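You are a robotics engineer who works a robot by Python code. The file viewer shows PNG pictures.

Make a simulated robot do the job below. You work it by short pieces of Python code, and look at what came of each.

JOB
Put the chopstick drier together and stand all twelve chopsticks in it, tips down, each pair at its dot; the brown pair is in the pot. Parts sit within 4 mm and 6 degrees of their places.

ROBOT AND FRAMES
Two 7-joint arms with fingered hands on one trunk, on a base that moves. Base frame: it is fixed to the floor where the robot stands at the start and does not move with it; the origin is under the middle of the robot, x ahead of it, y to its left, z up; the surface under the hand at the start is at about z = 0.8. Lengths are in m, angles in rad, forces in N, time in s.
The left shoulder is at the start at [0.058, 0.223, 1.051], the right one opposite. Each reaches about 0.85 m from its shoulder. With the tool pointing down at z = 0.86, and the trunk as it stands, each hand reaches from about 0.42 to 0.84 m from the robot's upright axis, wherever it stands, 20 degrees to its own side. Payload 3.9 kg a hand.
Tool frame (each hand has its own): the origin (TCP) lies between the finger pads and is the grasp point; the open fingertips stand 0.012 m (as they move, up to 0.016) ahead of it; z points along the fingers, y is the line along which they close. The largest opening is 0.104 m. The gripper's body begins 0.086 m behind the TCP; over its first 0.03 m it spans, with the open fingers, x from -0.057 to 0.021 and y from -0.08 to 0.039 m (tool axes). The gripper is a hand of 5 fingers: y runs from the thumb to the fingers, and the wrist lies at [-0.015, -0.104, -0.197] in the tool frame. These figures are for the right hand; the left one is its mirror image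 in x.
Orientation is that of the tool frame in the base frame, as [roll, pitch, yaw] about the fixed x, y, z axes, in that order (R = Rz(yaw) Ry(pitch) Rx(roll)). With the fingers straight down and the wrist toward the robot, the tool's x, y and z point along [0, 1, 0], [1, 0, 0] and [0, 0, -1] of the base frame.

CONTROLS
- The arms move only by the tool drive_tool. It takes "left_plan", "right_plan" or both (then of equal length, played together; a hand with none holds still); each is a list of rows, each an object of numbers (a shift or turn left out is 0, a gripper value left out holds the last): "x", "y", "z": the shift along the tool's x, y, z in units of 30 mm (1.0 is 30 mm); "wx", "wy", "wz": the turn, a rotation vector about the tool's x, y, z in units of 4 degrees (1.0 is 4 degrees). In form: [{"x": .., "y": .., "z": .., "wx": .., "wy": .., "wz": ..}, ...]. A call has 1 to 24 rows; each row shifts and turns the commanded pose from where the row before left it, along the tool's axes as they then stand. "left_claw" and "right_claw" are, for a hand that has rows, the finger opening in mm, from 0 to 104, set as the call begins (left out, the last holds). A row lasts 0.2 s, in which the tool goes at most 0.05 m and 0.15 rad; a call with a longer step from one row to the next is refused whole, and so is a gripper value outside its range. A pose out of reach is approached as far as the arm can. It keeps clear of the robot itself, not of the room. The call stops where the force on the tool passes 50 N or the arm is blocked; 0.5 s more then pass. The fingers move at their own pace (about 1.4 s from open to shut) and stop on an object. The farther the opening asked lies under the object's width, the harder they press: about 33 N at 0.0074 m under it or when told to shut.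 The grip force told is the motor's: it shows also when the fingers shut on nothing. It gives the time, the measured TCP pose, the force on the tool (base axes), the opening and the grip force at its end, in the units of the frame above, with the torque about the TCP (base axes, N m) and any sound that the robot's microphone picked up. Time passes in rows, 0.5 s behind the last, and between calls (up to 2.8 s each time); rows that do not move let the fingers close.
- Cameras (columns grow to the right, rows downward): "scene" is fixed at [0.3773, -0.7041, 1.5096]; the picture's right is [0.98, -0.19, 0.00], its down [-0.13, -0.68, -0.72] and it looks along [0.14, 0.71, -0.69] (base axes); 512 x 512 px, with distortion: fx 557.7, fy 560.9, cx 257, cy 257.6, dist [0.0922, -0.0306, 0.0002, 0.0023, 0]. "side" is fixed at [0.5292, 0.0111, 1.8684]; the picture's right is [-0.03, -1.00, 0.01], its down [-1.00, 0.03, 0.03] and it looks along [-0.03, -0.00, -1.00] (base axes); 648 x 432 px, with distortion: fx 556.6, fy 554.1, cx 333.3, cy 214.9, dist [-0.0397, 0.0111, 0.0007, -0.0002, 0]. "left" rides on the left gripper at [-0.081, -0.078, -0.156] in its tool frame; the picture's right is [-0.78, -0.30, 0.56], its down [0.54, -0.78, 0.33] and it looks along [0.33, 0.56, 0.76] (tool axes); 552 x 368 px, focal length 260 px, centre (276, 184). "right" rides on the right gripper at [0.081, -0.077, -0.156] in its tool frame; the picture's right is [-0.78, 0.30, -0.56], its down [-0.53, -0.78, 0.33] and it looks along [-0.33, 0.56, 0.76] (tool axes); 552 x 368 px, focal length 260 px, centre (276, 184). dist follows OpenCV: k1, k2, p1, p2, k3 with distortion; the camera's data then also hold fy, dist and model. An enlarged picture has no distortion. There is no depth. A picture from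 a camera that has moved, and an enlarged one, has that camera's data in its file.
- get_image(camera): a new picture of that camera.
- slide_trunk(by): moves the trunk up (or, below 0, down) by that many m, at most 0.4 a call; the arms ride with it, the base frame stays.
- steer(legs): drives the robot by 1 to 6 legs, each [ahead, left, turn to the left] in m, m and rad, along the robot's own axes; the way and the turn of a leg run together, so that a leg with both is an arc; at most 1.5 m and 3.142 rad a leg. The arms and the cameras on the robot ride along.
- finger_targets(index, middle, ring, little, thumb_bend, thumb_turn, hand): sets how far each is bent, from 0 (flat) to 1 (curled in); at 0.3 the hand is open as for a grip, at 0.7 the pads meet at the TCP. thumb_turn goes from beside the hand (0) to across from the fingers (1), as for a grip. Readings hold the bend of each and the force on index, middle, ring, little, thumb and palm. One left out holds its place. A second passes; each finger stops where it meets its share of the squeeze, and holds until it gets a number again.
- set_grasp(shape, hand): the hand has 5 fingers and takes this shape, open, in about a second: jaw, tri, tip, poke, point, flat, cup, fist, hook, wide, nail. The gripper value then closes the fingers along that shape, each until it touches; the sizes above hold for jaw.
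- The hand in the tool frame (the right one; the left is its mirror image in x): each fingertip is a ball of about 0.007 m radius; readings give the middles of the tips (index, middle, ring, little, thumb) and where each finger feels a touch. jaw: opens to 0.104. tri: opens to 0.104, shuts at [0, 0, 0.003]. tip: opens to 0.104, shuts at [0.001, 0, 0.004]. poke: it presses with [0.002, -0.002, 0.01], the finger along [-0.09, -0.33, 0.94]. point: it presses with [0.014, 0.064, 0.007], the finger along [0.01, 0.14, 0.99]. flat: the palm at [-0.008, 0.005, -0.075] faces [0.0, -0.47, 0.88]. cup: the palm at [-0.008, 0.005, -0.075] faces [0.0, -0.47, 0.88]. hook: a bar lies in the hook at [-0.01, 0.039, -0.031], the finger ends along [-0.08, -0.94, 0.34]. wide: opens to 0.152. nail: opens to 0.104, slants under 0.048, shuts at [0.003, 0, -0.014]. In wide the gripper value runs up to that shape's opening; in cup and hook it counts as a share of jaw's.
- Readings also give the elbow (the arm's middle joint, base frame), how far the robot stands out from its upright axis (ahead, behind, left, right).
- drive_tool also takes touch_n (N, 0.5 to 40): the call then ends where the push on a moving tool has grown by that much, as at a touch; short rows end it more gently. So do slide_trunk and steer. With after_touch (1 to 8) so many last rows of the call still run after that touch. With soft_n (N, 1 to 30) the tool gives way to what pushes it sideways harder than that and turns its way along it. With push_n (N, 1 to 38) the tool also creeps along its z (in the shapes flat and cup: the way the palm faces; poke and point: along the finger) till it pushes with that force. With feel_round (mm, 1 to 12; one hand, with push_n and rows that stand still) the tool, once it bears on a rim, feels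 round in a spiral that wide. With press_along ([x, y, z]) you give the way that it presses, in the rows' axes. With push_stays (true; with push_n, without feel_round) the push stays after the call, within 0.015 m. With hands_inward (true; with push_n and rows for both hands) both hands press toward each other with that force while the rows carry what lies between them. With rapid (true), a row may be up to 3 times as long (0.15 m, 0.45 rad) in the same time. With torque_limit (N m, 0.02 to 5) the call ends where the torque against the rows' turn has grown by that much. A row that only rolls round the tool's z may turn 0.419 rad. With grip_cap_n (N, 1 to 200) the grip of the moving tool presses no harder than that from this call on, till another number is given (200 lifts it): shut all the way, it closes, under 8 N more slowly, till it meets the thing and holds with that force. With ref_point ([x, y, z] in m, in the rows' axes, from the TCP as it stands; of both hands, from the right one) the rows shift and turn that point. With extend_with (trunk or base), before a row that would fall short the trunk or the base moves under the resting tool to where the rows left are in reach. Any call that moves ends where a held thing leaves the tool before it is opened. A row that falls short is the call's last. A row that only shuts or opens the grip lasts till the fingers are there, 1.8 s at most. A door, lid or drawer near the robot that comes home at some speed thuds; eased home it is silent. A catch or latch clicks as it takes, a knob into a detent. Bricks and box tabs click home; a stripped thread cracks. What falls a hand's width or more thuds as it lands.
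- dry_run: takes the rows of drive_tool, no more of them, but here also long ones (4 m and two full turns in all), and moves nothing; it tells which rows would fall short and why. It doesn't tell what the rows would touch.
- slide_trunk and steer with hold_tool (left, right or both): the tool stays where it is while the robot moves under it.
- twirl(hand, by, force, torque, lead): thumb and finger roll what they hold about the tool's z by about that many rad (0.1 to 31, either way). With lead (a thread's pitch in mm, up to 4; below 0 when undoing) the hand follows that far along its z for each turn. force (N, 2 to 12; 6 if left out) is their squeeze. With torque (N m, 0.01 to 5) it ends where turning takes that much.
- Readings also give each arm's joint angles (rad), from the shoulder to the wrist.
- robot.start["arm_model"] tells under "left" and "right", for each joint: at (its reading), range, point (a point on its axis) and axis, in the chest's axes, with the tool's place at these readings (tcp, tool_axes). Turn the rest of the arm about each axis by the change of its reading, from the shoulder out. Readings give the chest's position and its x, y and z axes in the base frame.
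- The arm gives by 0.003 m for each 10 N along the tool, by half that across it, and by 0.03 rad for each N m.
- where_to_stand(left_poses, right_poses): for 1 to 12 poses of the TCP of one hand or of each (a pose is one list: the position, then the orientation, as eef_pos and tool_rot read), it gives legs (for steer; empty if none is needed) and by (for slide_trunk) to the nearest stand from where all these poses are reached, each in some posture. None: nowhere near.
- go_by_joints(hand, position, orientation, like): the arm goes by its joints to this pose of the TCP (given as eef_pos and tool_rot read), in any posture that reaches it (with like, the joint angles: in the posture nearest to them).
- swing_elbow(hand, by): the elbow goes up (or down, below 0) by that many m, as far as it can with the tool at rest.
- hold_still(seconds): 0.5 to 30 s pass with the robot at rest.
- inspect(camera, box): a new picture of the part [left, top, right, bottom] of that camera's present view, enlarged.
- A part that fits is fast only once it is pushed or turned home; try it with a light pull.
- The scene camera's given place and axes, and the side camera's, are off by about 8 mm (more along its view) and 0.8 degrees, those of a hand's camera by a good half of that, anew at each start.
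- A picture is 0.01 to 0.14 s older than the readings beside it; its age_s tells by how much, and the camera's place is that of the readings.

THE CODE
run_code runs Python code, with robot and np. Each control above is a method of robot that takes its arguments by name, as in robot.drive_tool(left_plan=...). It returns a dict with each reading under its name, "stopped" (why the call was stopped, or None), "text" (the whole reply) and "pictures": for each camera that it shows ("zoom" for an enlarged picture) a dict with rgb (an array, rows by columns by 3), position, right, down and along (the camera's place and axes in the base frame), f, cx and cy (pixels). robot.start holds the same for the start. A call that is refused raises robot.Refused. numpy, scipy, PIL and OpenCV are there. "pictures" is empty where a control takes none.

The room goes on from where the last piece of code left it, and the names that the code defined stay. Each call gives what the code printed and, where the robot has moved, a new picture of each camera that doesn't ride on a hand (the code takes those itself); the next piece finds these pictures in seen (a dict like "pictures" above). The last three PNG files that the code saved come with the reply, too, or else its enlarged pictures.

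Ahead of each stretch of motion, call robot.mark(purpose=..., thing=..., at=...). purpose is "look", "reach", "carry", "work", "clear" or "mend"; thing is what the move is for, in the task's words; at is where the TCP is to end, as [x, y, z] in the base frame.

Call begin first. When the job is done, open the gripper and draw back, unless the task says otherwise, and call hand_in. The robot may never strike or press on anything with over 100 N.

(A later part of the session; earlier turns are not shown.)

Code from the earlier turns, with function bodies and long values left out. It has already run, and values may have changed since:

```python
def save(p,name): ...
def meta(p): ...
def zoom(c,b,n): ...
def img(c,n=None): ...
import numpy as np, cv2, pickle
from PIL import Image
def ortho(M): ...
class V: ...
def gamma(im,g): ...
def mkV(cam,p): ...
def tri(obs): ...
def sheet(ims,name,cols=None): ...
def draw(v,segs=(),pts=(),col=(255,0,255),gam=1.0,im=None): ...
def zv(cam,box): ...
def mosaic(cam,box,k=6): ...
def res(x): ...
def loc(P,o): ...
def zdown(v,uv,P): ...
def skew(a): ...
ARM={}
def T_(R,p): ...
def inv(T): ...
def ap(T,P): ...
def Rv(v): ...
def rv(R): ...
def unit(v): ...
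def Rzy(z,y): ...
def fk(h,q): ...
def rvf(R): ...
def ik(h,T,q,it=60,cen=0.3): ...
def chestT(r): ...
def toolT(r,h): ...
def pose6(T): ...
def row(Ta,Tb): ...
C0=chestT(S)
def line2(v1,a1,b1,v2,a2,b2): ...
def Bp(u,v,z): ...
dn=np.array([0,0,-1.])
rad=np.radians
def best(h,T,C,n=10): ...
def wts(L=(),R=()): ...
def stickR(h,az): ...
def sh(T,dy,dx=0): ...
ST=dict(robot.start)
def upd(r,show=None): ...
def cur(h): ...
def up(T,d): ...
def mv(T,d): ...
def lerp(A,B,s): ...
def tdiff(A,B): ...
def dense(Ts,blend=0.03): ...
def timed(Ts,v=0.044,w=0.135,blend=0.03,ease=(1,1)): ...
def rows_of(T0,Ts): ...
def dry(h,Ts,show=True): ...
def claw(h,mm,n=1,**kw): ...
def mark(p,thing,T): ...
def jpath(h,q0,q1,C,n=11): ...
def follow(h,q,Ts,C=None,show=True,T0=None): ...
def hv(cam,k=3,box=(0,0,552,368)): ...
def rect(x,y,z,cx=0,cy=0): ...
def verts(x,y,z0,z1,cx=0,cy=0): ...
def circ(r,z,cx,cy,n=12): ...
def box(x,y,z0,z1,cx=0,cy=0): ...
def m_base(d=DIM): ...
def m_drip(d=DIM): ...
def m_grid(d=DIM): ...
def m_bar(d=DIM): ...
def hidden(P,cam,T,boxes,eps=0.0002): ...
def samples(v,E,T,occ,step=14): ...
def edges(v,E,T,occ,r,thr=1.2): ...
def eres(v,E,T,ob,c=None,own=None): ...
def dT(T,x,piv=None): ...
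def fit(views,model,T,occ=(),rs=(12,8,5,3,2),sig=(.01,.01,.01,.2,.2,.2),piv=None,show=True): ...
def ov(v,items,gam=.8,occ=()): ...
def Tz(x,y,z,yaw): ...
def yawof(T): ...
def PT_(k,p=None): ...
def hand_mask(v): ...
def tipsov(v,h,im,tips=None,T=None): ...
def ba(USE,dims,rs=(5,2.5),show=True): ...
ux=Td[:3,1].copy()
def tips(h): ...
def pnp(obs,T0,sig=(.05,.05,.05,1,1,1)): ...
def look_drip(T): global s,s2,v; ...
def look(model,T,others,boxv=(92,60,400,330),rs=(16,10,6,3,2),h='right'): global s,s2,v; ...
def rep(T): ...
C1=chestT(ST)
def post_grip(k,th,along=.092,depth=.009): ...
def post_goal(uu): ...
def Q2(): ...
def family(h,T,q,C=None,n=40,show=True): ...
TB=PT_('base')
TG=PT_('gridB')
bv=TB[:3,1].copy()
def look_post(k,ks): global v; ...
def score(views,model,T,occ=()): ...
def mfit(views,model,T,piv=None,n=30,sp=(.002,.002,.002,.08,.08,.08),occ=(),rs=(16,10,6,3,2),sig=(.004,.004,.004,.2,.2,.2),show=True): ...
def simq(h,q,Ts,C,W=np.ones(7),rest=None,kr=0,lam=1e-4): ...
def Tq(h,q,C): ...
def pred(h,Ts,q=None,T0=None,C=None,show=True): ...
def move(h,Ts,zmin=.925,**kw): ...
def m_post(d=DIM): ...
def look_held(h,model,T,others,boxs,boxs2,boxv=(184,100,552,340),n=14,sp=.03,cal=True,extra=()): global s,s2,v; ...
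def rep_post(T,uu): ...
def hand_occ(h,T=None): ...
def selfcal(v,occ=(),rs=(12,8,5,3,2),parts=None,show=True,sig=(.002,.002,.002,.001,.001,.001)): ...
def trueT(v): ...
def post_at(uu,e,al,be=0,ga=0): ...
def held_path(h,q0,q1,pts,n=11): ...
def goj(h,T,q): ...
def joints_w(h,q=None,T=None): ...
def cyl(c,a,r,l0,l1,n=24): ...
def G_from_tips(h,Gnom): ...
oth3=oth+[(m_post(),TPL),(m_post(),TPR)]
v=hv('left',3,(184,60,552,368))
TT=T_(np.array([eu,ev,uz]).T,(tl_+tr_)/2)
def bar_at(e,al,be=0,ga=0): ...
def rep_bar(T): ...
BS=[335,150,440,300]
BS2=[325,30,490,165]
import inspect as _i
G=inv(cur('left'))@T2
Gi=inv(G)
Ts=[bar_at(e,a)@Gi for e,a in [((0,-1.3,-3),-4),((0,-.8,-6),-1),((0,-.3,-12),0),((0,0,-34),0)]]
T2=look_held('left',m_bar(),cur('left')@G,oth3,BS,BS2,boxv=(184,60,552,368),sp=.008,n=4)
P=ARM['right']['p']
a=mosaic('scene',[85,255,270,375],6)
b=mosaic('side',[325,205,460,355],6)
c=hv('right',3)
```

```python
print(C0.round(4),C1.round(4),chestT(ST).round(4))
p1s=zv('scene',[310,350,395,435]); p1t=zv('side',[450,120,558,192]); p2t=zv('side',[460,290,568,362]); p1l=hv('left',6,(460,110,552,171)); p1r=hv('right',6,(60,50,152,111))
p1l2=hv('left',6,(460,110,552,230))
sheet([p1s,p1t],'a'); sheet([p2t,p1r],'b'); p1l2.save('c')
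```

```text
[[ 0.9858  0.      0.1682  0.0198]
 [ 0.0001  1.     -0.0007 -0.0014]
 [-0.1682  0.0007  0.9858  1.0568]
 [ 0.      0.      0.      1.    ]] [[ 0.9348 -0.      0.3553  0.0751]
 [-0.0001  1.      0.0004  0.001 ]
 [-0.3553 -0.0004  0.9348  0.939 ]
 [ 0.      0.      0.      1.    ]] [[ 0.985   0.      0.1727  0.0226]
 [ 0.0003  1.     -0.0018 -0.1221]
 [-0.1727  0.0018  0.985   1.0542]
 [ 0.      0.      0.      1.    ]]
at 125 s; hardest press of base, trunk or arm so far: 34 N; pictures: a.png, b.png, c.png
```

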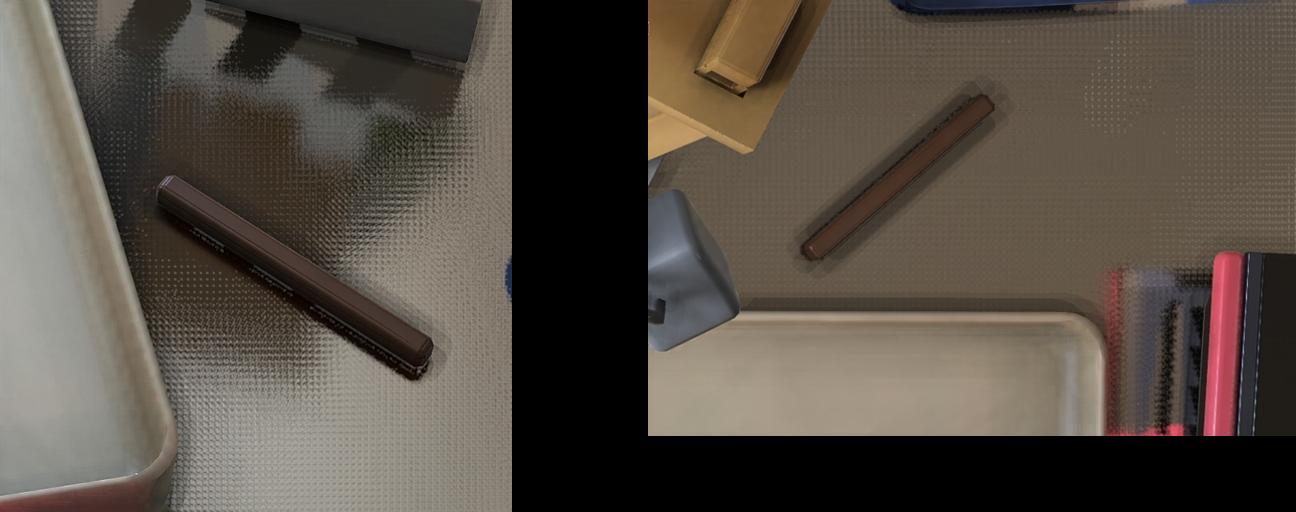

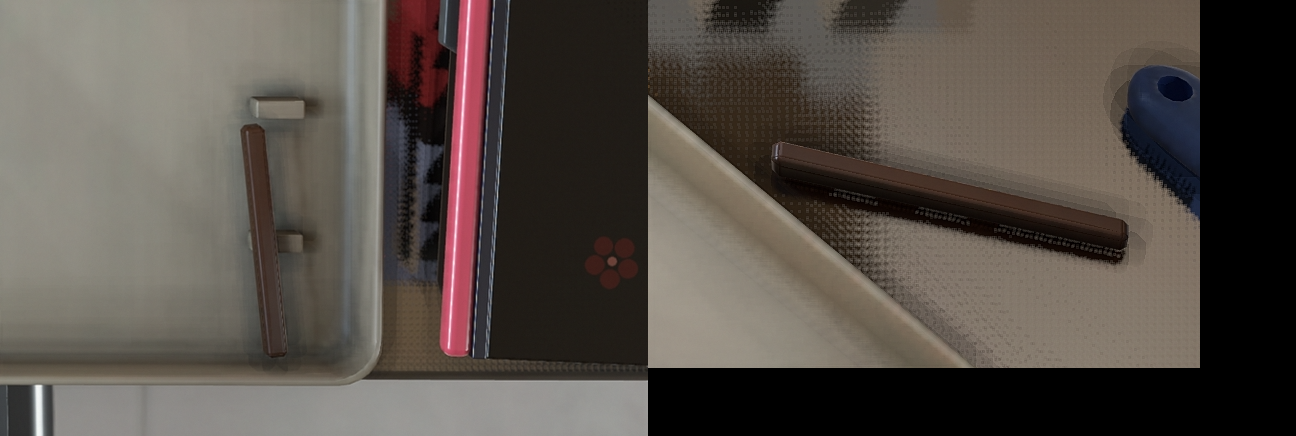

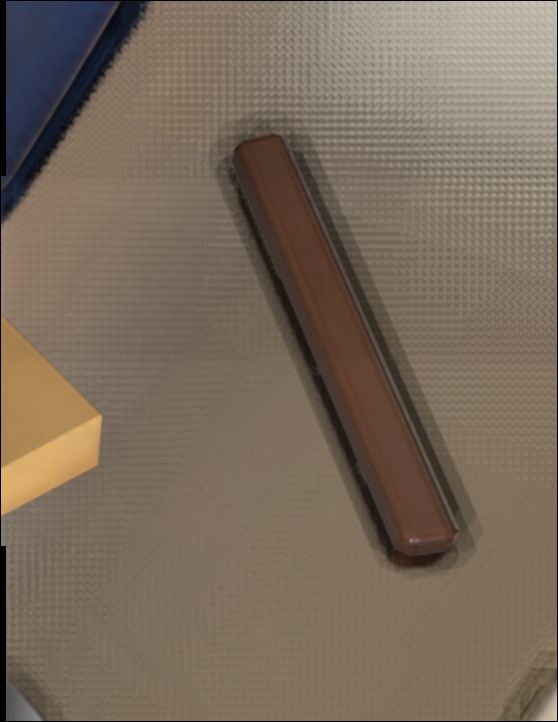

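```python
s0=mkV('side',robot.start['pictures']['side']); s0.crop((490,250),800,800,3).save('c')
p1l2.own=v.own
E1,e=tri([(p1s,(166,187)),(p1t,(810-648,252)),(p1r,(778-648,158)),(p1l2,(425,543))]); print(E1,e)
E2,e=tri([(p1s,(422,355)),(p1t,(986-648,102)),(p1r,(1121-648,235)),(p1l2,(257,148))]); print(E2,e,np.linalg.norm(E2-E1))
def m_peg(L=.075,W=.008,c=.0015):
    E=[]; h=W/2
    for a,b in [(h,h-c),(h-c,h)]:
        for sa in(1,-1):
            for sb in(1,-1): E.append(((-L/2+c,sa*a,sb*b),(L/2-c,sa*a,sb*b)))
    for sx in (1,-1):
        k=h-c; P=[(sx*L/2,k,k),(sx*L/2,-k,k),(sx*L/2,-k,-k),(sx*L/2,k,-k)]; E+=[(P[i],P[(i+1)%4]) for i in range(4)]
    a=np.array
    return a(E,float),[(a([-L/2+c,-h,-h+c]),a([L/2-c,h,h-c])),(a([-L/2+c,-h+c,-h]),a([L/2-c,h-c,h])),(a([-L/2,-h+c,-h+c]),a([L/2,h-c,h-c]))]
d=unit((E2-E1)*[1,1,0]); TK1=T_(np.array([d,np.cross(-dn,d),-dn]).T,(E1+E2)/2)
cr=[x.around(TK1[:3,3],.09,900,700) for x in (p1s,p1t,p1r,p1l2)]
sheet([gamma(c.rgb,.6) for c in cr],'a',2)
sheet([ov(c,[(m_peg(),TK1)],gam=.6) for c in cr],'b',2)
print(p1t.onz((300,312),.824),p1t.onz((100,312),.824),p2t.onz((384,250),.824),p2t.onz((366,250),.824),p2t.onz((250,385),.824),p2t.onz((250,378),.824))
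```

```text
[ 0.5834 -0.2645  0.8029] [0.239  0.3397 0.2075 0.3305]
[ 0.6299 -0.3216  0.8031] [0.3708 0.2317 0.5211 0.4848] 0.07365560773040715
[ 0.5619 -0.3022  0.824 ] [ 0.5636 -0.2388  0.824 ] [ 0.2551 -0.344   0.824 ] [ 0.2552 -0.3382  0.824 ] [ 0.2124 -0.3003  0.824 ] [ 0.2147 -0.3003  0.824 ]
at 125 s; hardest press of base, trunk or arm so far: 34 N; pictures: c.png, a.png, b.png
```

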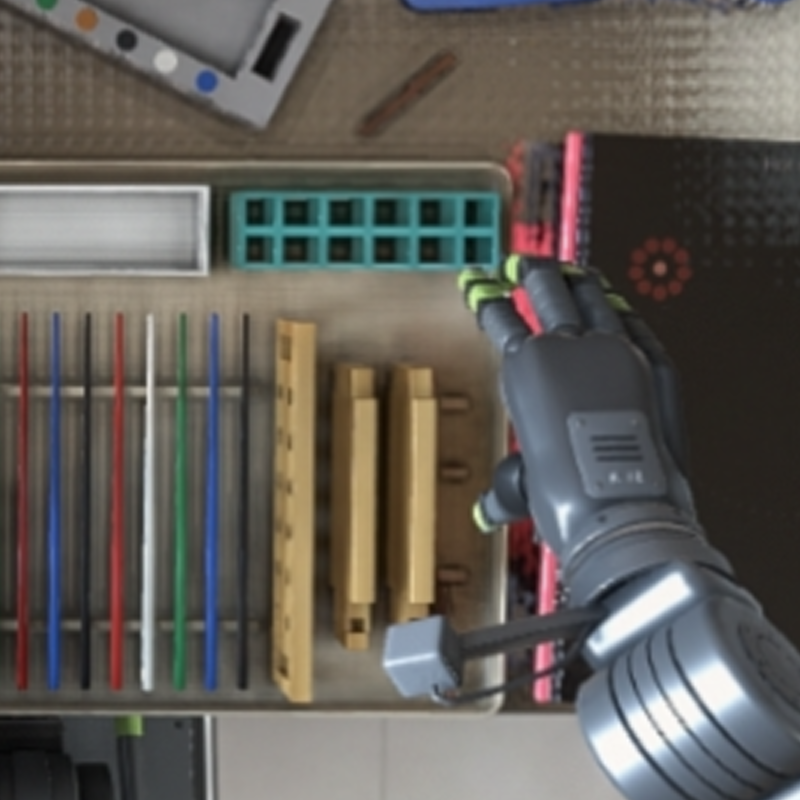

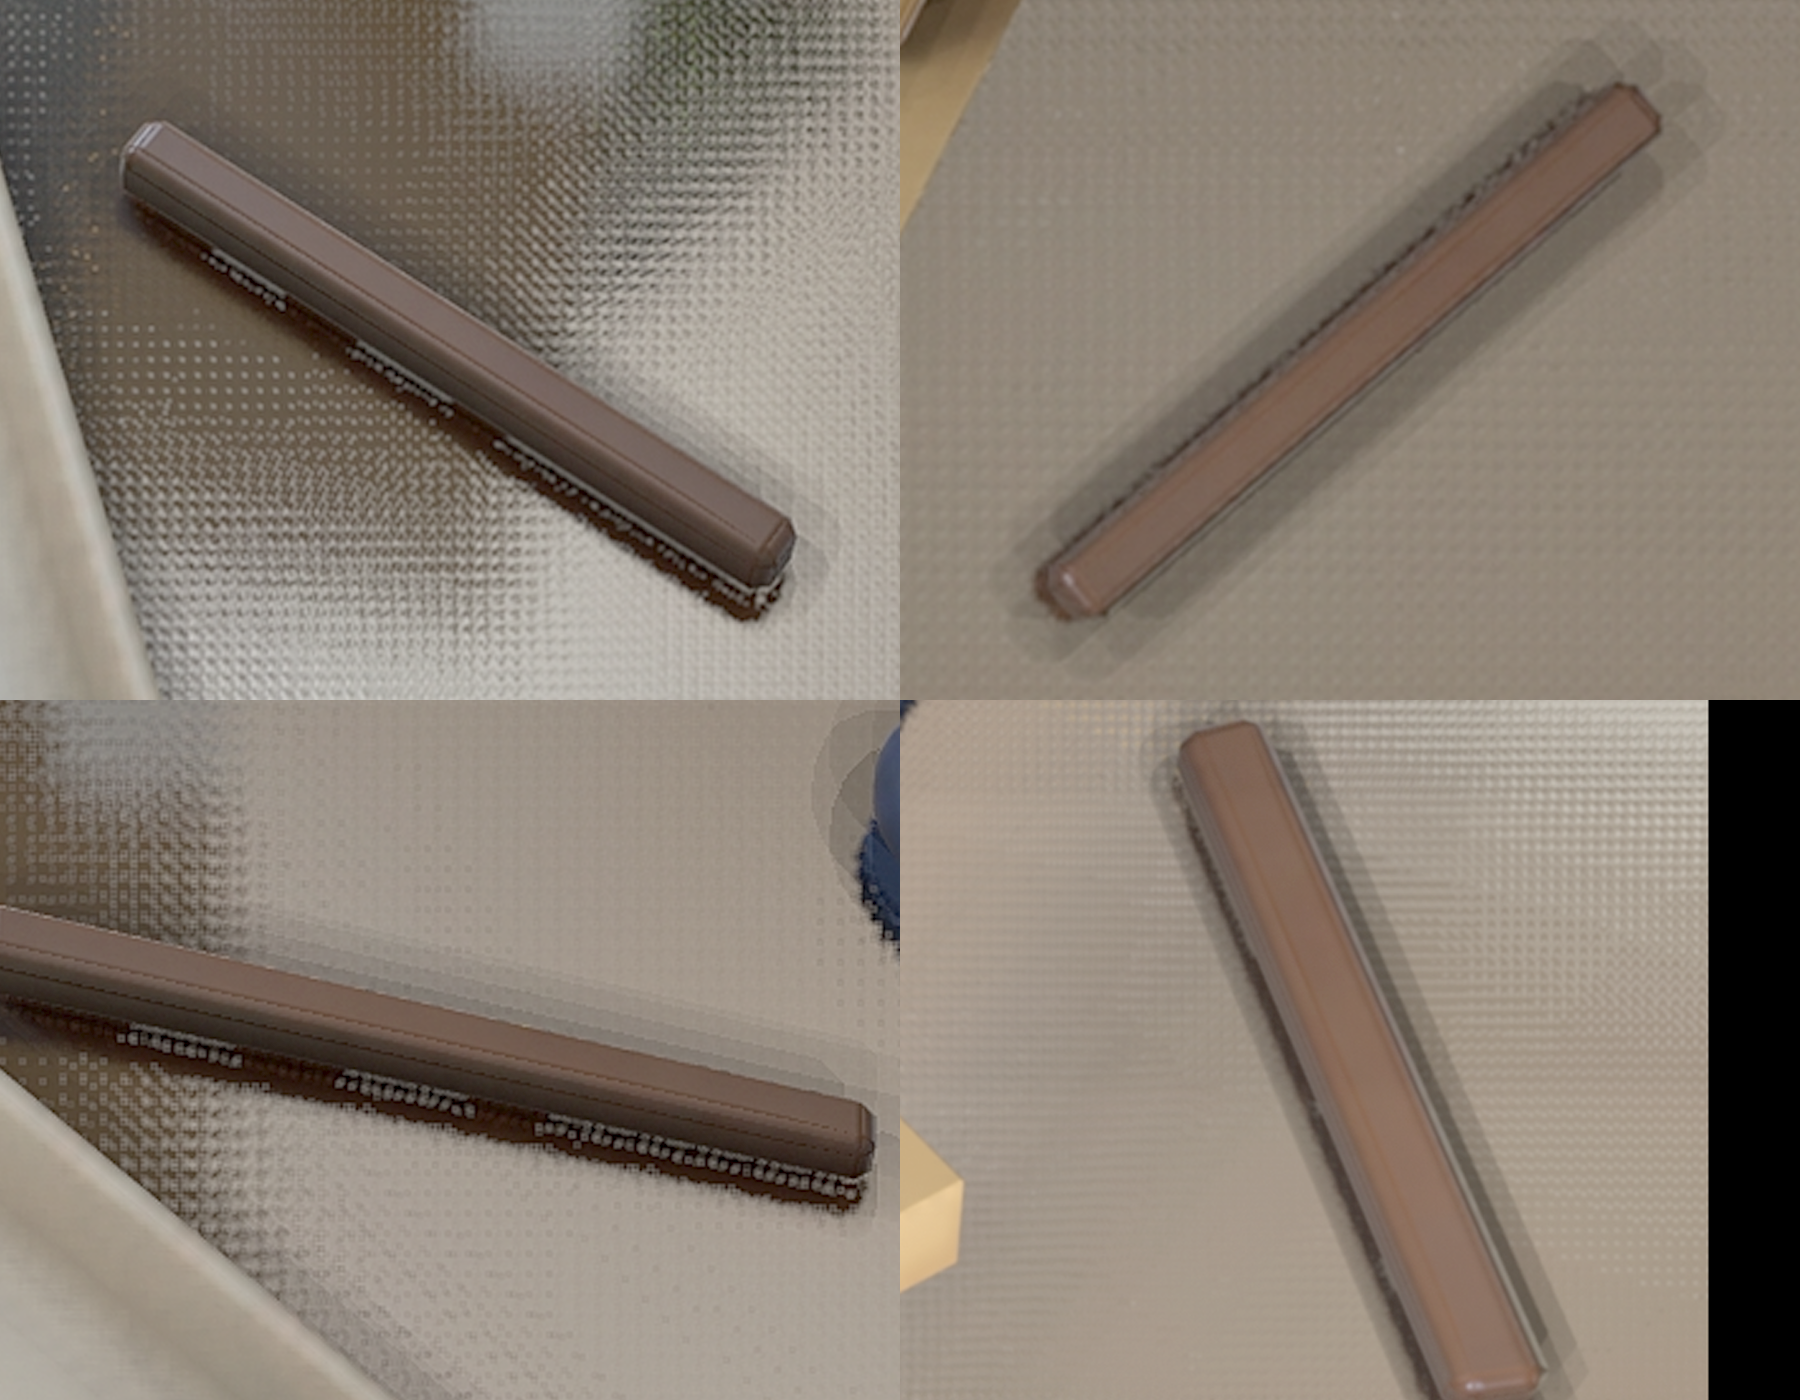

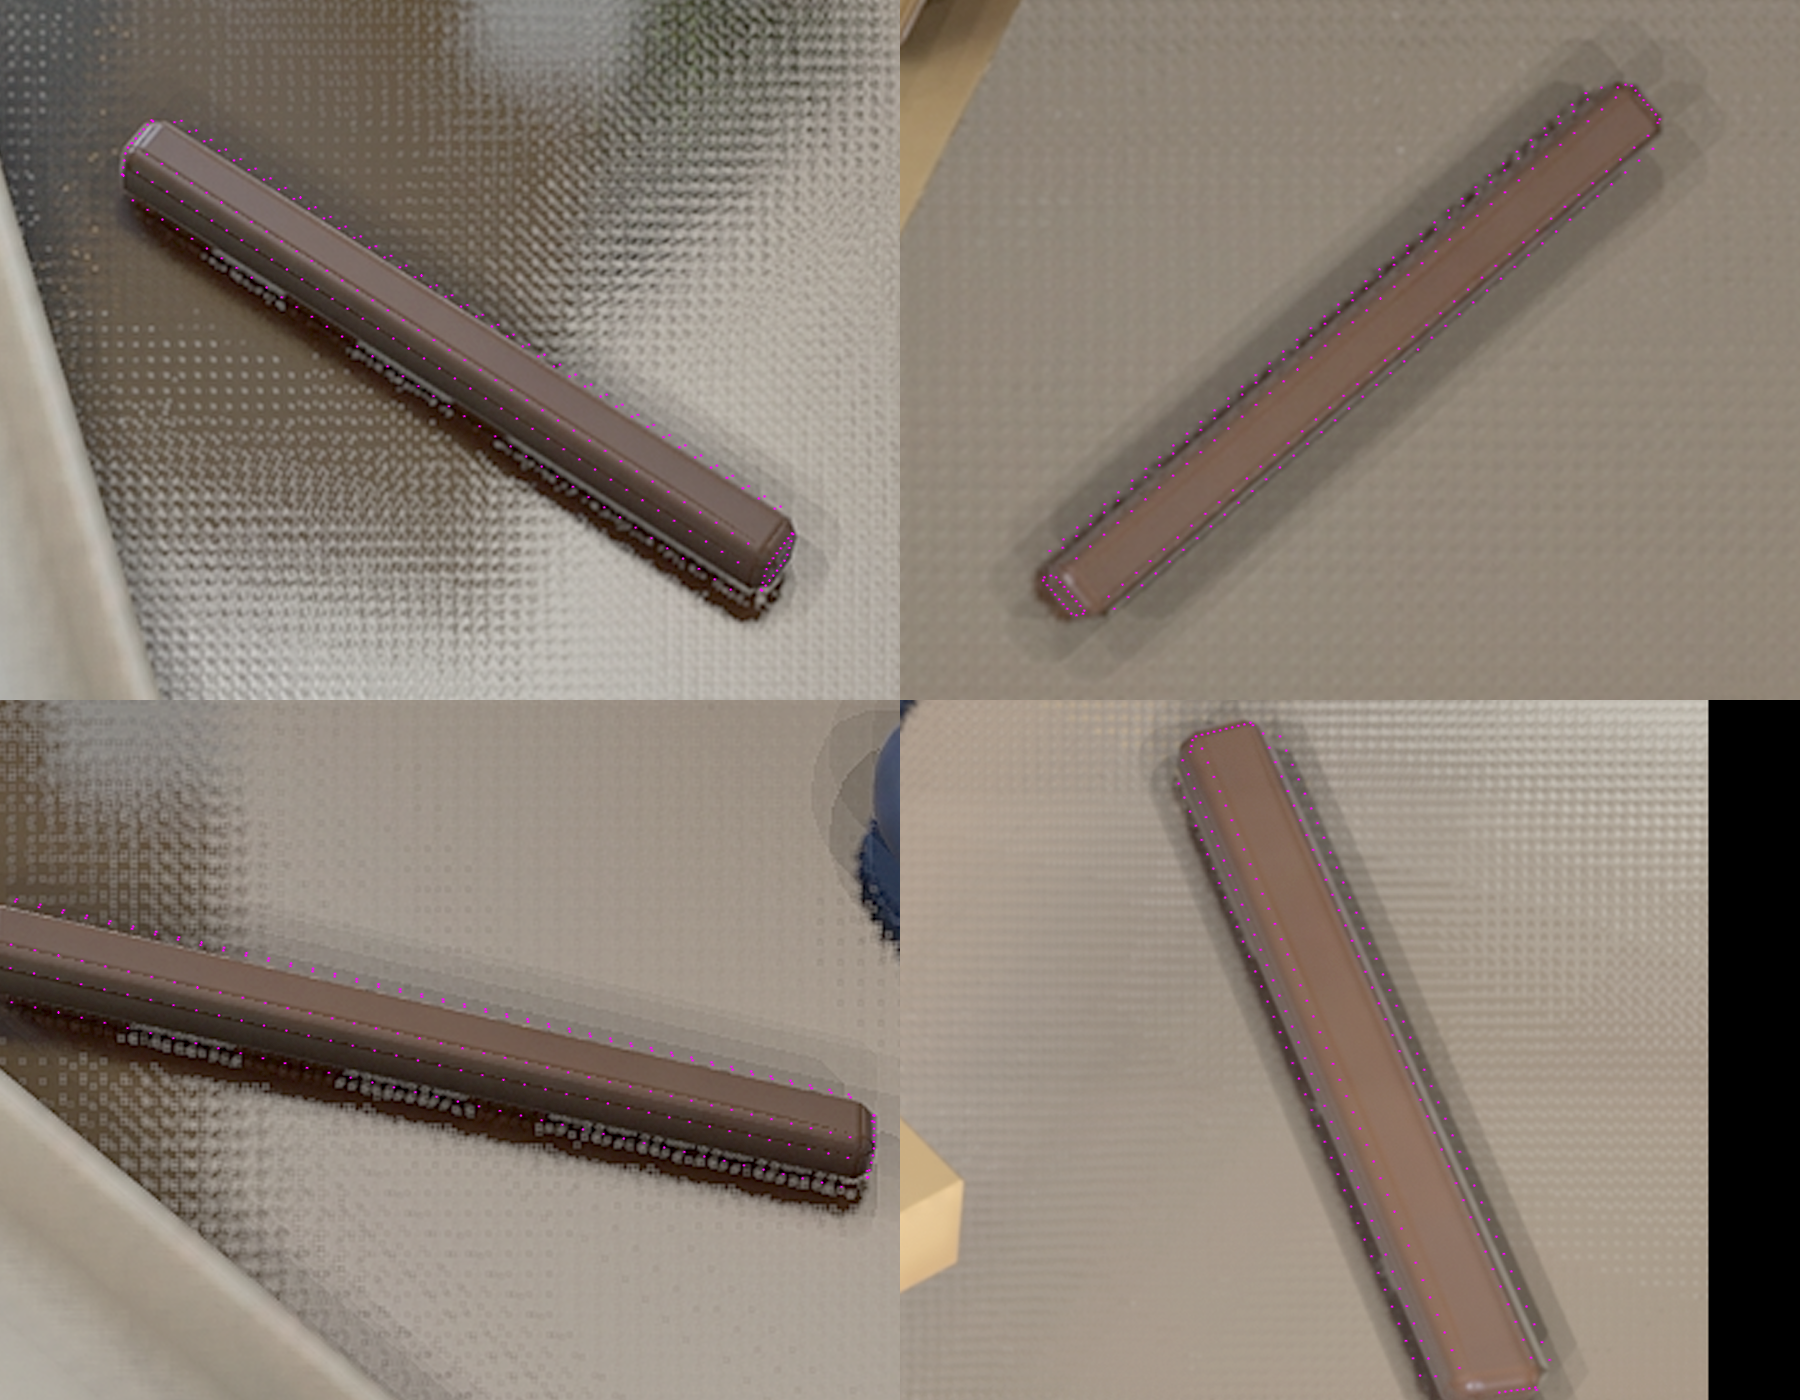

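```python
def Cat(dx,dy,dz=0):
    a=np.radians(9.7-111*dz*(1 if dz<0 else 1)); a=max(a,0); return T_(Rv([0,a,0]),[0.0198-.55*min(dz,.09)+dx,dy,1.0568+1.15*dz])
def pegR(d,tilt=0):
    d=unit(d); z=unit(dn-d*(dn@d)); z=z*np.cos(rad(tilt))+d*np.sin(rad(tilt)); return Rzy(z,np.cross(-dn,d))
def stickT(h,d,z0,th,p):
    "stick direction d (to the tip), z0 = approach direction square to the stick, th = lean toward the tip"
    d=unit(d); z0=unit(z0-d*(z0@d)); z=z0*np.cos(rad(th))+d*np.sin(rad(th)); y=np.cross(z0,d)*(1 if h=='left' else -1); return T_(Rzy(z,y),p)
def azv(a): return np.array([np.cos(rad(a)),np.sin(rad(a)),0])
def marg(h,T,C,zmin=.93):
    o=[b for b in best(h,T,C,6)]
    bb=None
    for b in o[:2]:
        for f in family(h,T,b[1],C,n=14,show=False):
            if (f[2][2]>zmin or f[2][0]<.13) and (bb is None or f[3]>bb[3]): bb=f
    return bb
d1=unit((E2-E1)*[1,1,0])
PR={'k1':T_(pegR(d1),[.59,-.272,.81]),'kL':T_(pegR(bv),Bp(-.099,-.028,.96)),'kL10':T_(pegR(bv,10),Bp(-.099,-.028,.96)),'k2':T_(pegR([1,.08,0]),[.232,-.31,.81]),'kR':T_(pegR(bv),Bp(.099,-.028,.96))}
db=unit([.080,-.034,-.078]); lb=unit(np.cross(db,-dn))
PL={}
for th in (0,20):
    PL[f'sR{th}']=stickT('left',ux,dn,th,[.247,-.178,.82]); PL[f'sL{th}']=stickT('left',ux,dn,th,[.247,0,.82])
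    PL[f'blue{th}']=stickT('left',dn,azv(-30),th,Bp(.07,.014,1.2)); PL[f'red{th}']=stickT('left',dn,azv(-30),th,Bp(-.07,.014,1.2)); PL[f'low{th}']=stickT('left',dn,azv(-30),th,Bp(.0,-.014,1.06))
PL['brA']=stickT('left',db,-lb,45,[.49,.40,.77]); PL['brB']=stickT('left',db,dn,42,[.49,.40,.77]); PL['br45']=stickT('left',dn,azv(-40),45,Bp(-.014,.014,1.2))
print(lb,PL['brA'].round(2))
for st in [(0,0,0),(0,-.03,0),(0,0,.06),(0,-.04,.06),(-.05,-.04,0),(0,.03,.08)]:
    C=Cat(*st); print(st)
    for h,PPs in (('right',PR),('left',PL)):
        o={k:marg(h,T,C) for k,T in PPs.items()}; print('   ',{k:(None if f is None else round(float(f[3]),2)) for k,f in o.items()})
```

```text
[-0.3911 -0.9203 -0.    ] [[ 0.21 -0.61  0.76  0.49]
 [-0.86  0.26  0.44  0.4 ]
 [-0.47 -0.74 -0.47  0.77]
 [ 0.    0.    0.    1.  ]]
(0, 0, 0)
    {'k1': 0.97, 'kL': 0.21, 'kL10': 0.54, 'k2': 0.15, 'kR': 0.81}
    {'sR0': 0.41, 'sL0': 0.03, 'blue0': 0.03, 'red0': 0.36, 'low0': 0.27, 'sR20': 0.3, 'sL20': None, 'blue20': 0.03, 'red20': 0.36, 'low20': 0.33, 'brA': 0.48, 'brB': 0.5, 'br45': 0.03}
(0, -0.03, 0)
    {'k1': 0.94, 'kL': None, 'kL10': 0.46, 'k2': 0.08, 'kR': 0.84}
    {'sR0': 0.38, 'sL0': None, 'blue0': 0.1, 'red0': 0.38, 'low0': 0.33, 'sR20': 0.24, 'sL20': None, 'blue20': 0.15, 'red20': 0.45, 'low20': 0.37, 'brA': 0.51, 'brB': 0.43, 'br45': 0.2}
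(0, 0, 0.06)
    {'k1': 0.96, 'kL': None, 'kL10': 0.31, 'k2': 0.31, 'kR': 0.89}
    {'sR0': 0.46, 'sL0': 0.19, 'blue0': 0.06, 'red0': 0.3, 'low0': 0.25, 'sR20': 0.41, 'sL20': 0.01, 'blue20': 0.03, 'red20': 0.35, 'low20': 0.29, 'brA': 0.17, 'brB': 0.46, 'br45': 0.07}
(0, -0.04, 0.06)
    {'k1': 1.15, 'kL': None, 'kL10': None, 'k2': 0.23, 'kR': 0.91}
    {'sR0': 0.49, 'sL0': 0.14, 'blue0': 0.18, 'red0': 0.39, 'low0': 0.34, 'sR20': 0.34, 'sL20': None, 'blue20': 0.19, 'red20': 0.45, 'low20': 0.39, 'brA': 0.62, 'brB': 0.37, 'br45': 0.26}
(-0.05, -0.04, 0)
    {'k1': 1.1, 'kL': None, 'kL10': None, 'k2': 0.21, 'kR': 0.6}
    {'sR0': 0.48, 'sL0': 0.13, 'blue0': 0.15, 'red0': 0.37, 'low0': 0.31, 'sR20': 0.31, 'sL20': None, 'blue20': 0.09, 'red20': 0.37, 'low20': 0.39, 'brA': 0.56, 'brB': 0.25, 'br45': None}
(0, 0.03, 0.08)
    {'k1': 1.14, 'kL': None, 'kL10': 0.11, 'k2': 0.44, 'kR': 0.87}
    {'sR0': 0.38, 'sL0': 0.31, 'blue0': None, 'red0': 0.21, 'low0': 0.16, 'sR20': 0.34, 'sL20': 0.13, 'blue20': None, 'red20': 0.23, 'low20': 0.19, 'brA': 0.59, 'brB': 0.53, 'br45': None}
at 125 s; hardest press of base, trunk or arm so far: 34 N; pictures: none, as the robot has not moved
```

```python
def showm(h,PPs,C):
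    for k,T in PPs.items():
        f=marg(h,T,C); print('    ',k,None if f is None else (round(float(f[3]),2),f[1].round(2).tolist(),f[2].round(2).tolist()))
Cn=chestT(ST)
print('here')
showm('right',{**{f'k1_{t}':T_(pegR(d1,t),[.59,-.272,.81]) for t in(20,30,40)},**{f'kL_{t}':T_(pegR(bv,t),Bp(-.099,-.028,.96)) for t in(20,30,40)}},Cn)
print('dy .03')
showm('right',{**PR},Cat(0,.03,0))
for st in [(-.10,-.12,0),(-.08,-.12,.06),(-.12,-.16,0)]:
    print(st); C=Cat(*st)
    showm('right',{**{f'k2_{t}':T_(pegR([1,.08,0],t),[.232,-.31,.81]) for t in(0,15)},**{f'kR_{t}':T_(pegR(bv,t),Bp(.099,-.028,.96)) for t in(0,15)}},C)
    showm('left',PL,C)
```

```text
here
     k1_20 (0.7, [1.25, 0.67, -1.07, 1.81, 0.75, -1.29, 0.21], [0.3, -0.53, 0.93])
     k1_30 (0.64, [1.31, 0.67, -1.2, 1.87, 0.58, -1.32, 0.28], [0.31, -0.53, 0.94])
     k1_40 (0.6, [1.34, 0.64, -1.33, 1.92, 0.4, -1.38, 0.34], [0.31, -0.52, 0.95])
     kL_20 (0.23, [1.93, -0.17, -1.57, 0.56, 1.63, -0.99, -0.44], [0.37, -0.27, 1.11])
     kL_30 (0.3, [1.92, -0.1, -1.57, 0.8, 1.34, -0.95, -0.25], [0.38, -0.29, 1.1])
     kL_40 (0.33, [1.89, -0.07, -1.57, 0.95, 1.06, -0.96, -0.1], [0.38, -0.3, 1.09])
dy .03
     k1 (1.02, [1.58, 1.04, -1.48, 1.5, 1.67, -0.89, -0.29], [0.24, -0.46, 1.02])
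     kL (0.35, [2.02, 0.03, -2.21, 0.39, -0.41, 1.17, 2.26], [0.38, -0.19, 1.13])
     kL10 (0.62, [1.92, 0.22, -1.57, 0.77, 1.86, -1.09, -0.6], [0.38, -0.24, 1.11])
     k2 (0.23, [2.32, 0.01, 2.16, 2.28, -2.06, -1.36, 2.75], [0.34, -0.21, 1.22])
     kR (0.8, [1.96, 0.77, -1.6, 1.23, 2.05, -1.21, -0.64], [0.3, -0.41, 1.1])
(-0.1, -0.12, 0)
     k2_0 (0.27, [1.14, 1.24, -1.06, 2.25, -1.31, 1.15, 2.36], [0.06, -0.65, 0.99])
     k2_15 (0.1, [1.24, 1.4, -1.24, 2.42, -1.49, 0.88, 2.31], [0.03, -0.66, 1.02])
     kR_0 (0.27, [2.01, 0.03, -2.27, 0.31, -0.33, 1.23, 2.2], [0.28, -0.34, 1.12])
     kR_15 (0.7, [1.92, 0.29, -1.57, 0.89, 1.78, -1.04, -0.58], [0.27, -0.42, 1.11])
     sR0 (0.44, [2.1, 0.34, -2.06, 2.07, 1.7, -0.46, 0.02], [0.26, 0.2, 1.15])
     sL0 (0.27, [0.72, 0.63, -0.43, 2.25, 1.44, -1.71, -0.48], [0.12, 0.29, 0.83])
     blue0 (0.3, [2.25, -0.1, -2.04, 0.98, -2.49, 1.05, 0.11], [0.24, 0.05, 1.2])
     red0 (0.44, [1.7, 0.04, -0.86, 0.88, -0.1, -0.92, 2.5], [0.29, 0.1, 1.05])
     low0 (0.35, [1.33, 0.06, -0.88, 1.26, -0.41, -1.08, 2.65], [0.26, 0.11, 0.93])
     sR20 (0.23, [2.22, 0.24, -2.16, 2.28, 0.71, -0.54, 0.89], [0.25, 0.17, 1.19])
     sL20 (0.03, [-0.66, 2.3, 0.52, 2.48, -2.2, 0.27, -2.94], [0.14, 0.34, 1.19])
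     blue20 (0.27, [2.13, -0.13, -1.58, 0.76, 0.73, -1.19, 2.53], [0.25, 0.04, 1.17])
     red20 (0.43, [2.1, 0.03, -1.6, 0.62, 0.82, -0.94, 2.33], [0.26, 0.09, 1.17])
     low20 (0.52, [1.61, 0.12, -1.13, 1.2, 0.13, -1.29, 2.47], [0.28, 0.12, 1.02])
     brA (0.65, [1.69, 1.03, -1.87, 1.47, 0.95, -1.29, -2.36], [0.14, 0.38, 1.04])
     brB None
     br45 None
(-0.08, -0.12, 0.06)
     k2_0 (0.38, [1.2, 1.21, -1.5, 2.14, 1.78, -0.92, -0.92], [0.07, -0.64, 1.07])
     k2_15 (0.21, [0.96, 1.32, -1.31, 2.3, 1.49, -0.75, -0.9], [0.03, -0.65, 1.07])
     kR_0 None
     kR_15 (0.68, [1.69, 0.28, -1.61, 0.85, 1.77, -0.92, -0.63], [0.26, -0.41, 1.15])
     sR0 (0.54, [0.97, 0.39, -1.2, 1.97, 1.17, -1.23, -0.21], [0.2, 0.21, 0.94])
     sL0 (0.37, [0.47, 0.65, -0.5, 2.14, -1.83, 1.57, 2.47], [0.07, 0.29, 0.89])
     blue0 (0.28, [2.03, -0.12, -2.14, 1.0, -2.58, 1.05, 0.27], [0.25, 0.05, 1.24])
     red0 (0.41, [1.44, 0.04, -0.84, 0.88, -0.26, -0.84, 2.59], [0.27, 0.1, 1.08])
     low0 (0.34, [1.0, -0.07, -0.66, 1.15, -0.7, -0.87, 2.63], [0.22, 0.07, 0.95])
     sR20 (0.33, [0.3, 0.01, -0.69, 2.18, 0.46, -1.66, -0.78], [0.04, 0.09, 0.81])
     sL20 (0.15, [0.11, 0.18, -0.08, 2.37, 0.83, -1.84, -1.13], [-0.02, 0.16, 0.8])
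     blue20 (0.3, [1.87, -0.1, -1.56, 0.85, 0.56, -1.19, 2.64], [0.26, 0.05, 1.2])
     red20 (0.47, [1.84, 0.07, -1.56, 0.72, 0.63, -0.93, 2.46], [0.27, 0.11, 1.2])
     low20 (0.49, [1.33, 0.09, -1.09, 1.15, -0.04, -1.19, 2.5], [0.26, 0.12, 1.04])
     brA (0.68, [1.42, 0.92, -1.89, 1.29, 0.91, -1.15, -2.31], [0.15, 0.35, 1.08])
     brB None
     br45 None
(-0.12, -0.16, 0)
     k2_0 (0.31, [1.61, 1.12, -1.58, 2.2, 1.86, -0.98, -0.71], [0.1, -0.67, 1.03])
     k2_15 (0.13, [1.36, 1.22, -1.34, 2.38, 1.54, -0.9, -0.65], [0.06, -0.68, 1.01])
     kR_0 None
     kR_15 (0.51, [1.93, 0.11, -1.62, 0.62, -1.27, 1.03, 2.46], [0.26, -0.4, 1.11])
     sR0 (0.44, [2.12, 0.46, -2.12, 2.07, 1.88, -0.46, -0.24], [0.22, 0.19, 1.15])
     sL0 (0.35, [0.75, 0.79, -0.43, 2.16, -1.58, 1.62, 2.54], [0.08, 0.29, 0.86])
     blue0 (0.36, [1.74, -0.04, -1.03, 0.99, -0.09, -1.13, 2.64], [0.26, 0.04, 1.06])
     red0 (0.5, [1.74, 0.1, -0.92, 0.79, -0.02, -0.81, 2.5], [0.27, 0.08, 1.06])
     low0 (0.35, [1.34, 0.13, -0.87, 1.23, -0.36, -1.0, 2.65], [0.24, 0.09, 0.94])
     sR20 (0.22, [0.72, 0.19, -0.69, 2.3, -2.37, 1.75, 2.65], [0.12, 0.11, 0.78])
     sL20 (0.11, [-0.46, 2.41, 0.21, 2.4, -2.31, -0.02, -2.86], [0.1, 0.28, 1.24])
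     blue20 (0.35, [2.13, -0.06, -1.59, 0.77, 0.75, -1.13, 2.49], [0.24, 0.03, 1.17])
     red20 (0.43, [2.08, 0.03, -1.59, 0.48, -2.25, 0.84, -0.94], [0.25, 0.05, 1.16])
     low20 (0.58, [1.61, 0.18, -1.11, 1.17, 0.16, -1.21, 2.42], [0.26, 0.11, 1.02])
     brA (0.54, [1.77, 0.99, -2.02, 1.29, 1.06, -1.15, -2.46], [0.13, 0.33, 1.05])
     brB None
     br45 None
at 125 s; hardest press of base, trunk or arm so far: 34 N; pictures: none, as the robot has not moved
```

```python
TA=T2.copy()
CAMT={}
for h,x in (('left',v),('right',p1r)): CAMT[h]=inv(x.T)@T_(x.R,x.pos)
def camV(h,T): 
    C=T@CAMT[h]; return V(h,np.zeros((368,552,3)),C[:3,3],C[:3,:3],260,276,184)
def sees(h,T,P):
    c=camV(h,T); P=np.atleast_2d(P); return np.c_[c.proj(P).round(0),c.depth(P).round(2),hidden(P,c.pos,T,hand_occ(h)[1])].tolist()
HL=Bp(-.099,-.016,.9695); HR=Bp(.099,-.016,.9695)
def dnT(p,yaw,pitch=0): return T_(Rzy(dn*np.cos(rad(pitch))+azv(yaw)*np.sin(rad(pitch)),azv(yaw)),p)
for p,yaw,pi_ in [([.5,.1,1.03],-40,10),([.5,.1,1.03],-40,25),([.48,.12,1.0],-45,20),([.48,.12,1.0],-30,20),([.52,.12,1.0],-40,15)]:
    T=dnT(p,yaw,pi_); print(p,yaw,pi_,sees('left',T,[HL,HR]),camV('left',T).pos.round(2))
    pred('left',[up(cur('left'),.07),T])
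```

```text
[0.5, 0.1, 1.03] -40 10 [[247.0, 129.0, 0.4, 0.0], [345.0, 30.0, 0.37, 0.0]] [0.37 0.1  1.17]
    [ 0.683 -0.12   1.034] q [ 1.92  0.16 -1.24  0.92  1.33 -1.3   0.26] elbow [0.38  0.134 1.113] min z 1.074 margin 0.56 err 0.0
    [0.5  0.1  1.03] q [ 1.72  1.12 -1.    1.93  1.64 -1.27  0.15] elbow [0.219 0.389 1.055] min z 1.055 margin 0.56 err 0.0
[0.5, 0.1, 1.03] -40 25 [[273.0, 159.0, 0.43, 0.0], [371.0, 75.0, 0.4, 0.0]] [0.34 0.13 1.14]
    [ 0.683 -0.12   1.034] q [ 1.92  0.16 -1.24  0.92  1.33 -1.3   0.26] elbow [0.38  0.134 1.113] min z 1.074 margin 0.56 err 0.0
    [0.5  0.1  1.03] q [ 1.56  1.29 -0.95  2.07  1.64 -0.91  0.12] elbow [0.166 0.412 1.041] min z 1.041 margin 0.44 err 0.001
[0.48, 0.12, 1.0] -45 20 [[243.0, 138.0, 0.43, 0.0], [331.0, 50.0, 0.41, 0.0]] [0.33 0.15 1.12]
    [ 0.683 -0.12   1.034] q [ 1.92  0.16 -1.24  0.92  1.33 -1.3   0.26] elbow [0.38  0.134 1.113] min z 1.074 margin 0.56 err 0.0
    [0.48 0.12 1.  ] q [ 1.5   1.36 -0.95  2.05  1.79 -0.94 -0.09] elbow [0.146 0.418 1.04 ] min z 1.037 margin 0.46 err 0.001
[0.48, 0.12, 1.0] -30 20 [[276.0, 109.0, 0.41, 0.0], [389.0, 15.0, 0.35, 0.0]] [0.33 0.11 1.12]
    [ 0.683 -0.12   1.034] q [ 1.92  0.16 -1.24  0.92  1.33 -1.3   0.26] elbow [0.38  0.134 1.113] min z 1.074 margin 0.56 err 0.0
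    [0.48 0.12 1.  ] q [ 1.61  1.38 -1.04  2.2   1.45 -0.96  0.38] elbow [0.141 0.42  1.048] min z 1.046 margin 0.31 err 0.0
[0.52, 0.12, 1.0] -40 15 [[257.0, 116.0, 0.39, 0.0], [363.0, 13.0, 0.35, 0.0]] [0.38 0.13 1.13]
    [ 0.683 -0.12   1.034] q [ 1.92  0.16 -1.24  0.92  1.33 -1.3   0.26] elbow [0.38  0.134 1.113] min z 1.074 margin 0.56 err 0.0
    [0.52 0.12 1.  ] q [ 1.59  1.2  -1.    1.93  1.64 -1.08  0.04] elbow [0.194 0.401 1.039] min z 1.039 margin 0.56 err 0.0
at 125 s; hardest press of base, trunk or arm so far: 34 N; pictures: none, as the robot has not moved
```

```python
TW=dnT([.5,.11,1.02],-45,15)
mark('clear','top bar',TW)
claw('left',66)
T0=cur('left')
r=move('left',[up(T0,.065),TW],blend=.04,claw=66)
mark('reach','peg',[.59,-.272,.83])
r=upd(robot.set_grasp(shape='nail',hand='right'),'right'); tips('right')
s=zv('scene',BS); s2=zv('side',BS2); v=hv('left',4,(200,20,420,200))
TA=mfit([s,s2],m_bar(),TA,n=3,sp=(.001,)*3+(.005,)*3,occ=[(T,m[1]) for m,T in oth3]); rep_bar(TA)
oth4=oth3+[(m_bar(),TA)]
selfcal(v,[hand_occ('left')],parts=oth4)
Image.fromarray(ov(v,oth4,occ=[hand_occ('left')])).save('a.png'); sheet([ov(s,oth4),ov(s2,oth4)],'b'); hv('right',2).save('c')
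```

```text
t=126.8 left p=[0.6832, -0.1196, 0.9617] F=[0.2, -0.3, 0.1] M=[-0.01, -0.02, -0.02] open=0.0678 grip=0.1 ff=[0.1, 0.0, 0.0, 0.0, 0.1, 0.0] q=[1.8, 0.21, -1.28, 1.05, 1.26, -1.21, 0.33]
t=129.4 left p=[0.5009, 0.1108, 1.019] F=[0.1, 0.2, 0.1] M=[0.02, 0.02, -0.01] open=0.0673 grip=0.1 ff=[0.1, 0.0, 0.0, 0.1, 0.0, 0.0] q=[1.64, 1.19, -0.98, 1.94, 1.73, -1.13, -0.01]
  rows 11 err mm [ 0.9  0.8 -1. ] deg [0.01 0.01 0.21] meas-cmd [ 0.9  0.8 -1. ]
  elbow [0.1918, 0.4015, 1.0459] pred dq [ 0.02  0.   -0.03  0.   -0.    0.01  0.01]
t=130.3 right p=[0.4592, -0.5477, 1.0304] F=[-0.6, 1.2, 0.0] M=[0.02, 0.0, 0.0] open=0.0986 grip=0.1 ff=[0.0, 0.0, 0.1, 0.0, 0.0, 0.1] q=[1.49, 1.38, -0.66, 1.81, 1.52, -1.61, 0.25]
tips [[-0.4, 57.8, 3.0], [-9.1, -3.2, -45.1], [-24.8, -7.9, -50.7], [-37.0, -9.5, -57.3], [-0.5, -58.7, 1.9]] {'right_touch': [[0.0061, 0.0221, 0.0048], [-0.0113, 0.023, 0.0057], [-0.0267, 0.0217, 0.0003], None, [0.0004, -0.025, 0.0037]]}
mfit [366, 366, 366] of 406 shift at pivot [ 0.  -0.4  0.2] deg [0.1 0.4 0. ]
bar underside [  0.3  -0.5 -32.2] deg [-0.04  0.03  0.31] L/R [[-98.6, -1.1, -32.1], [99.3, -0.0, -32.2]]
selfcal left [-1.31  1.16  2.96  0.23 -0.38  0.78] [558, 558, 558, 558, 558]
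at 131 s; hardest press of base, trunk or arm so far: 34 N; pictures: scene, side, a.png, b.png, c.png
```

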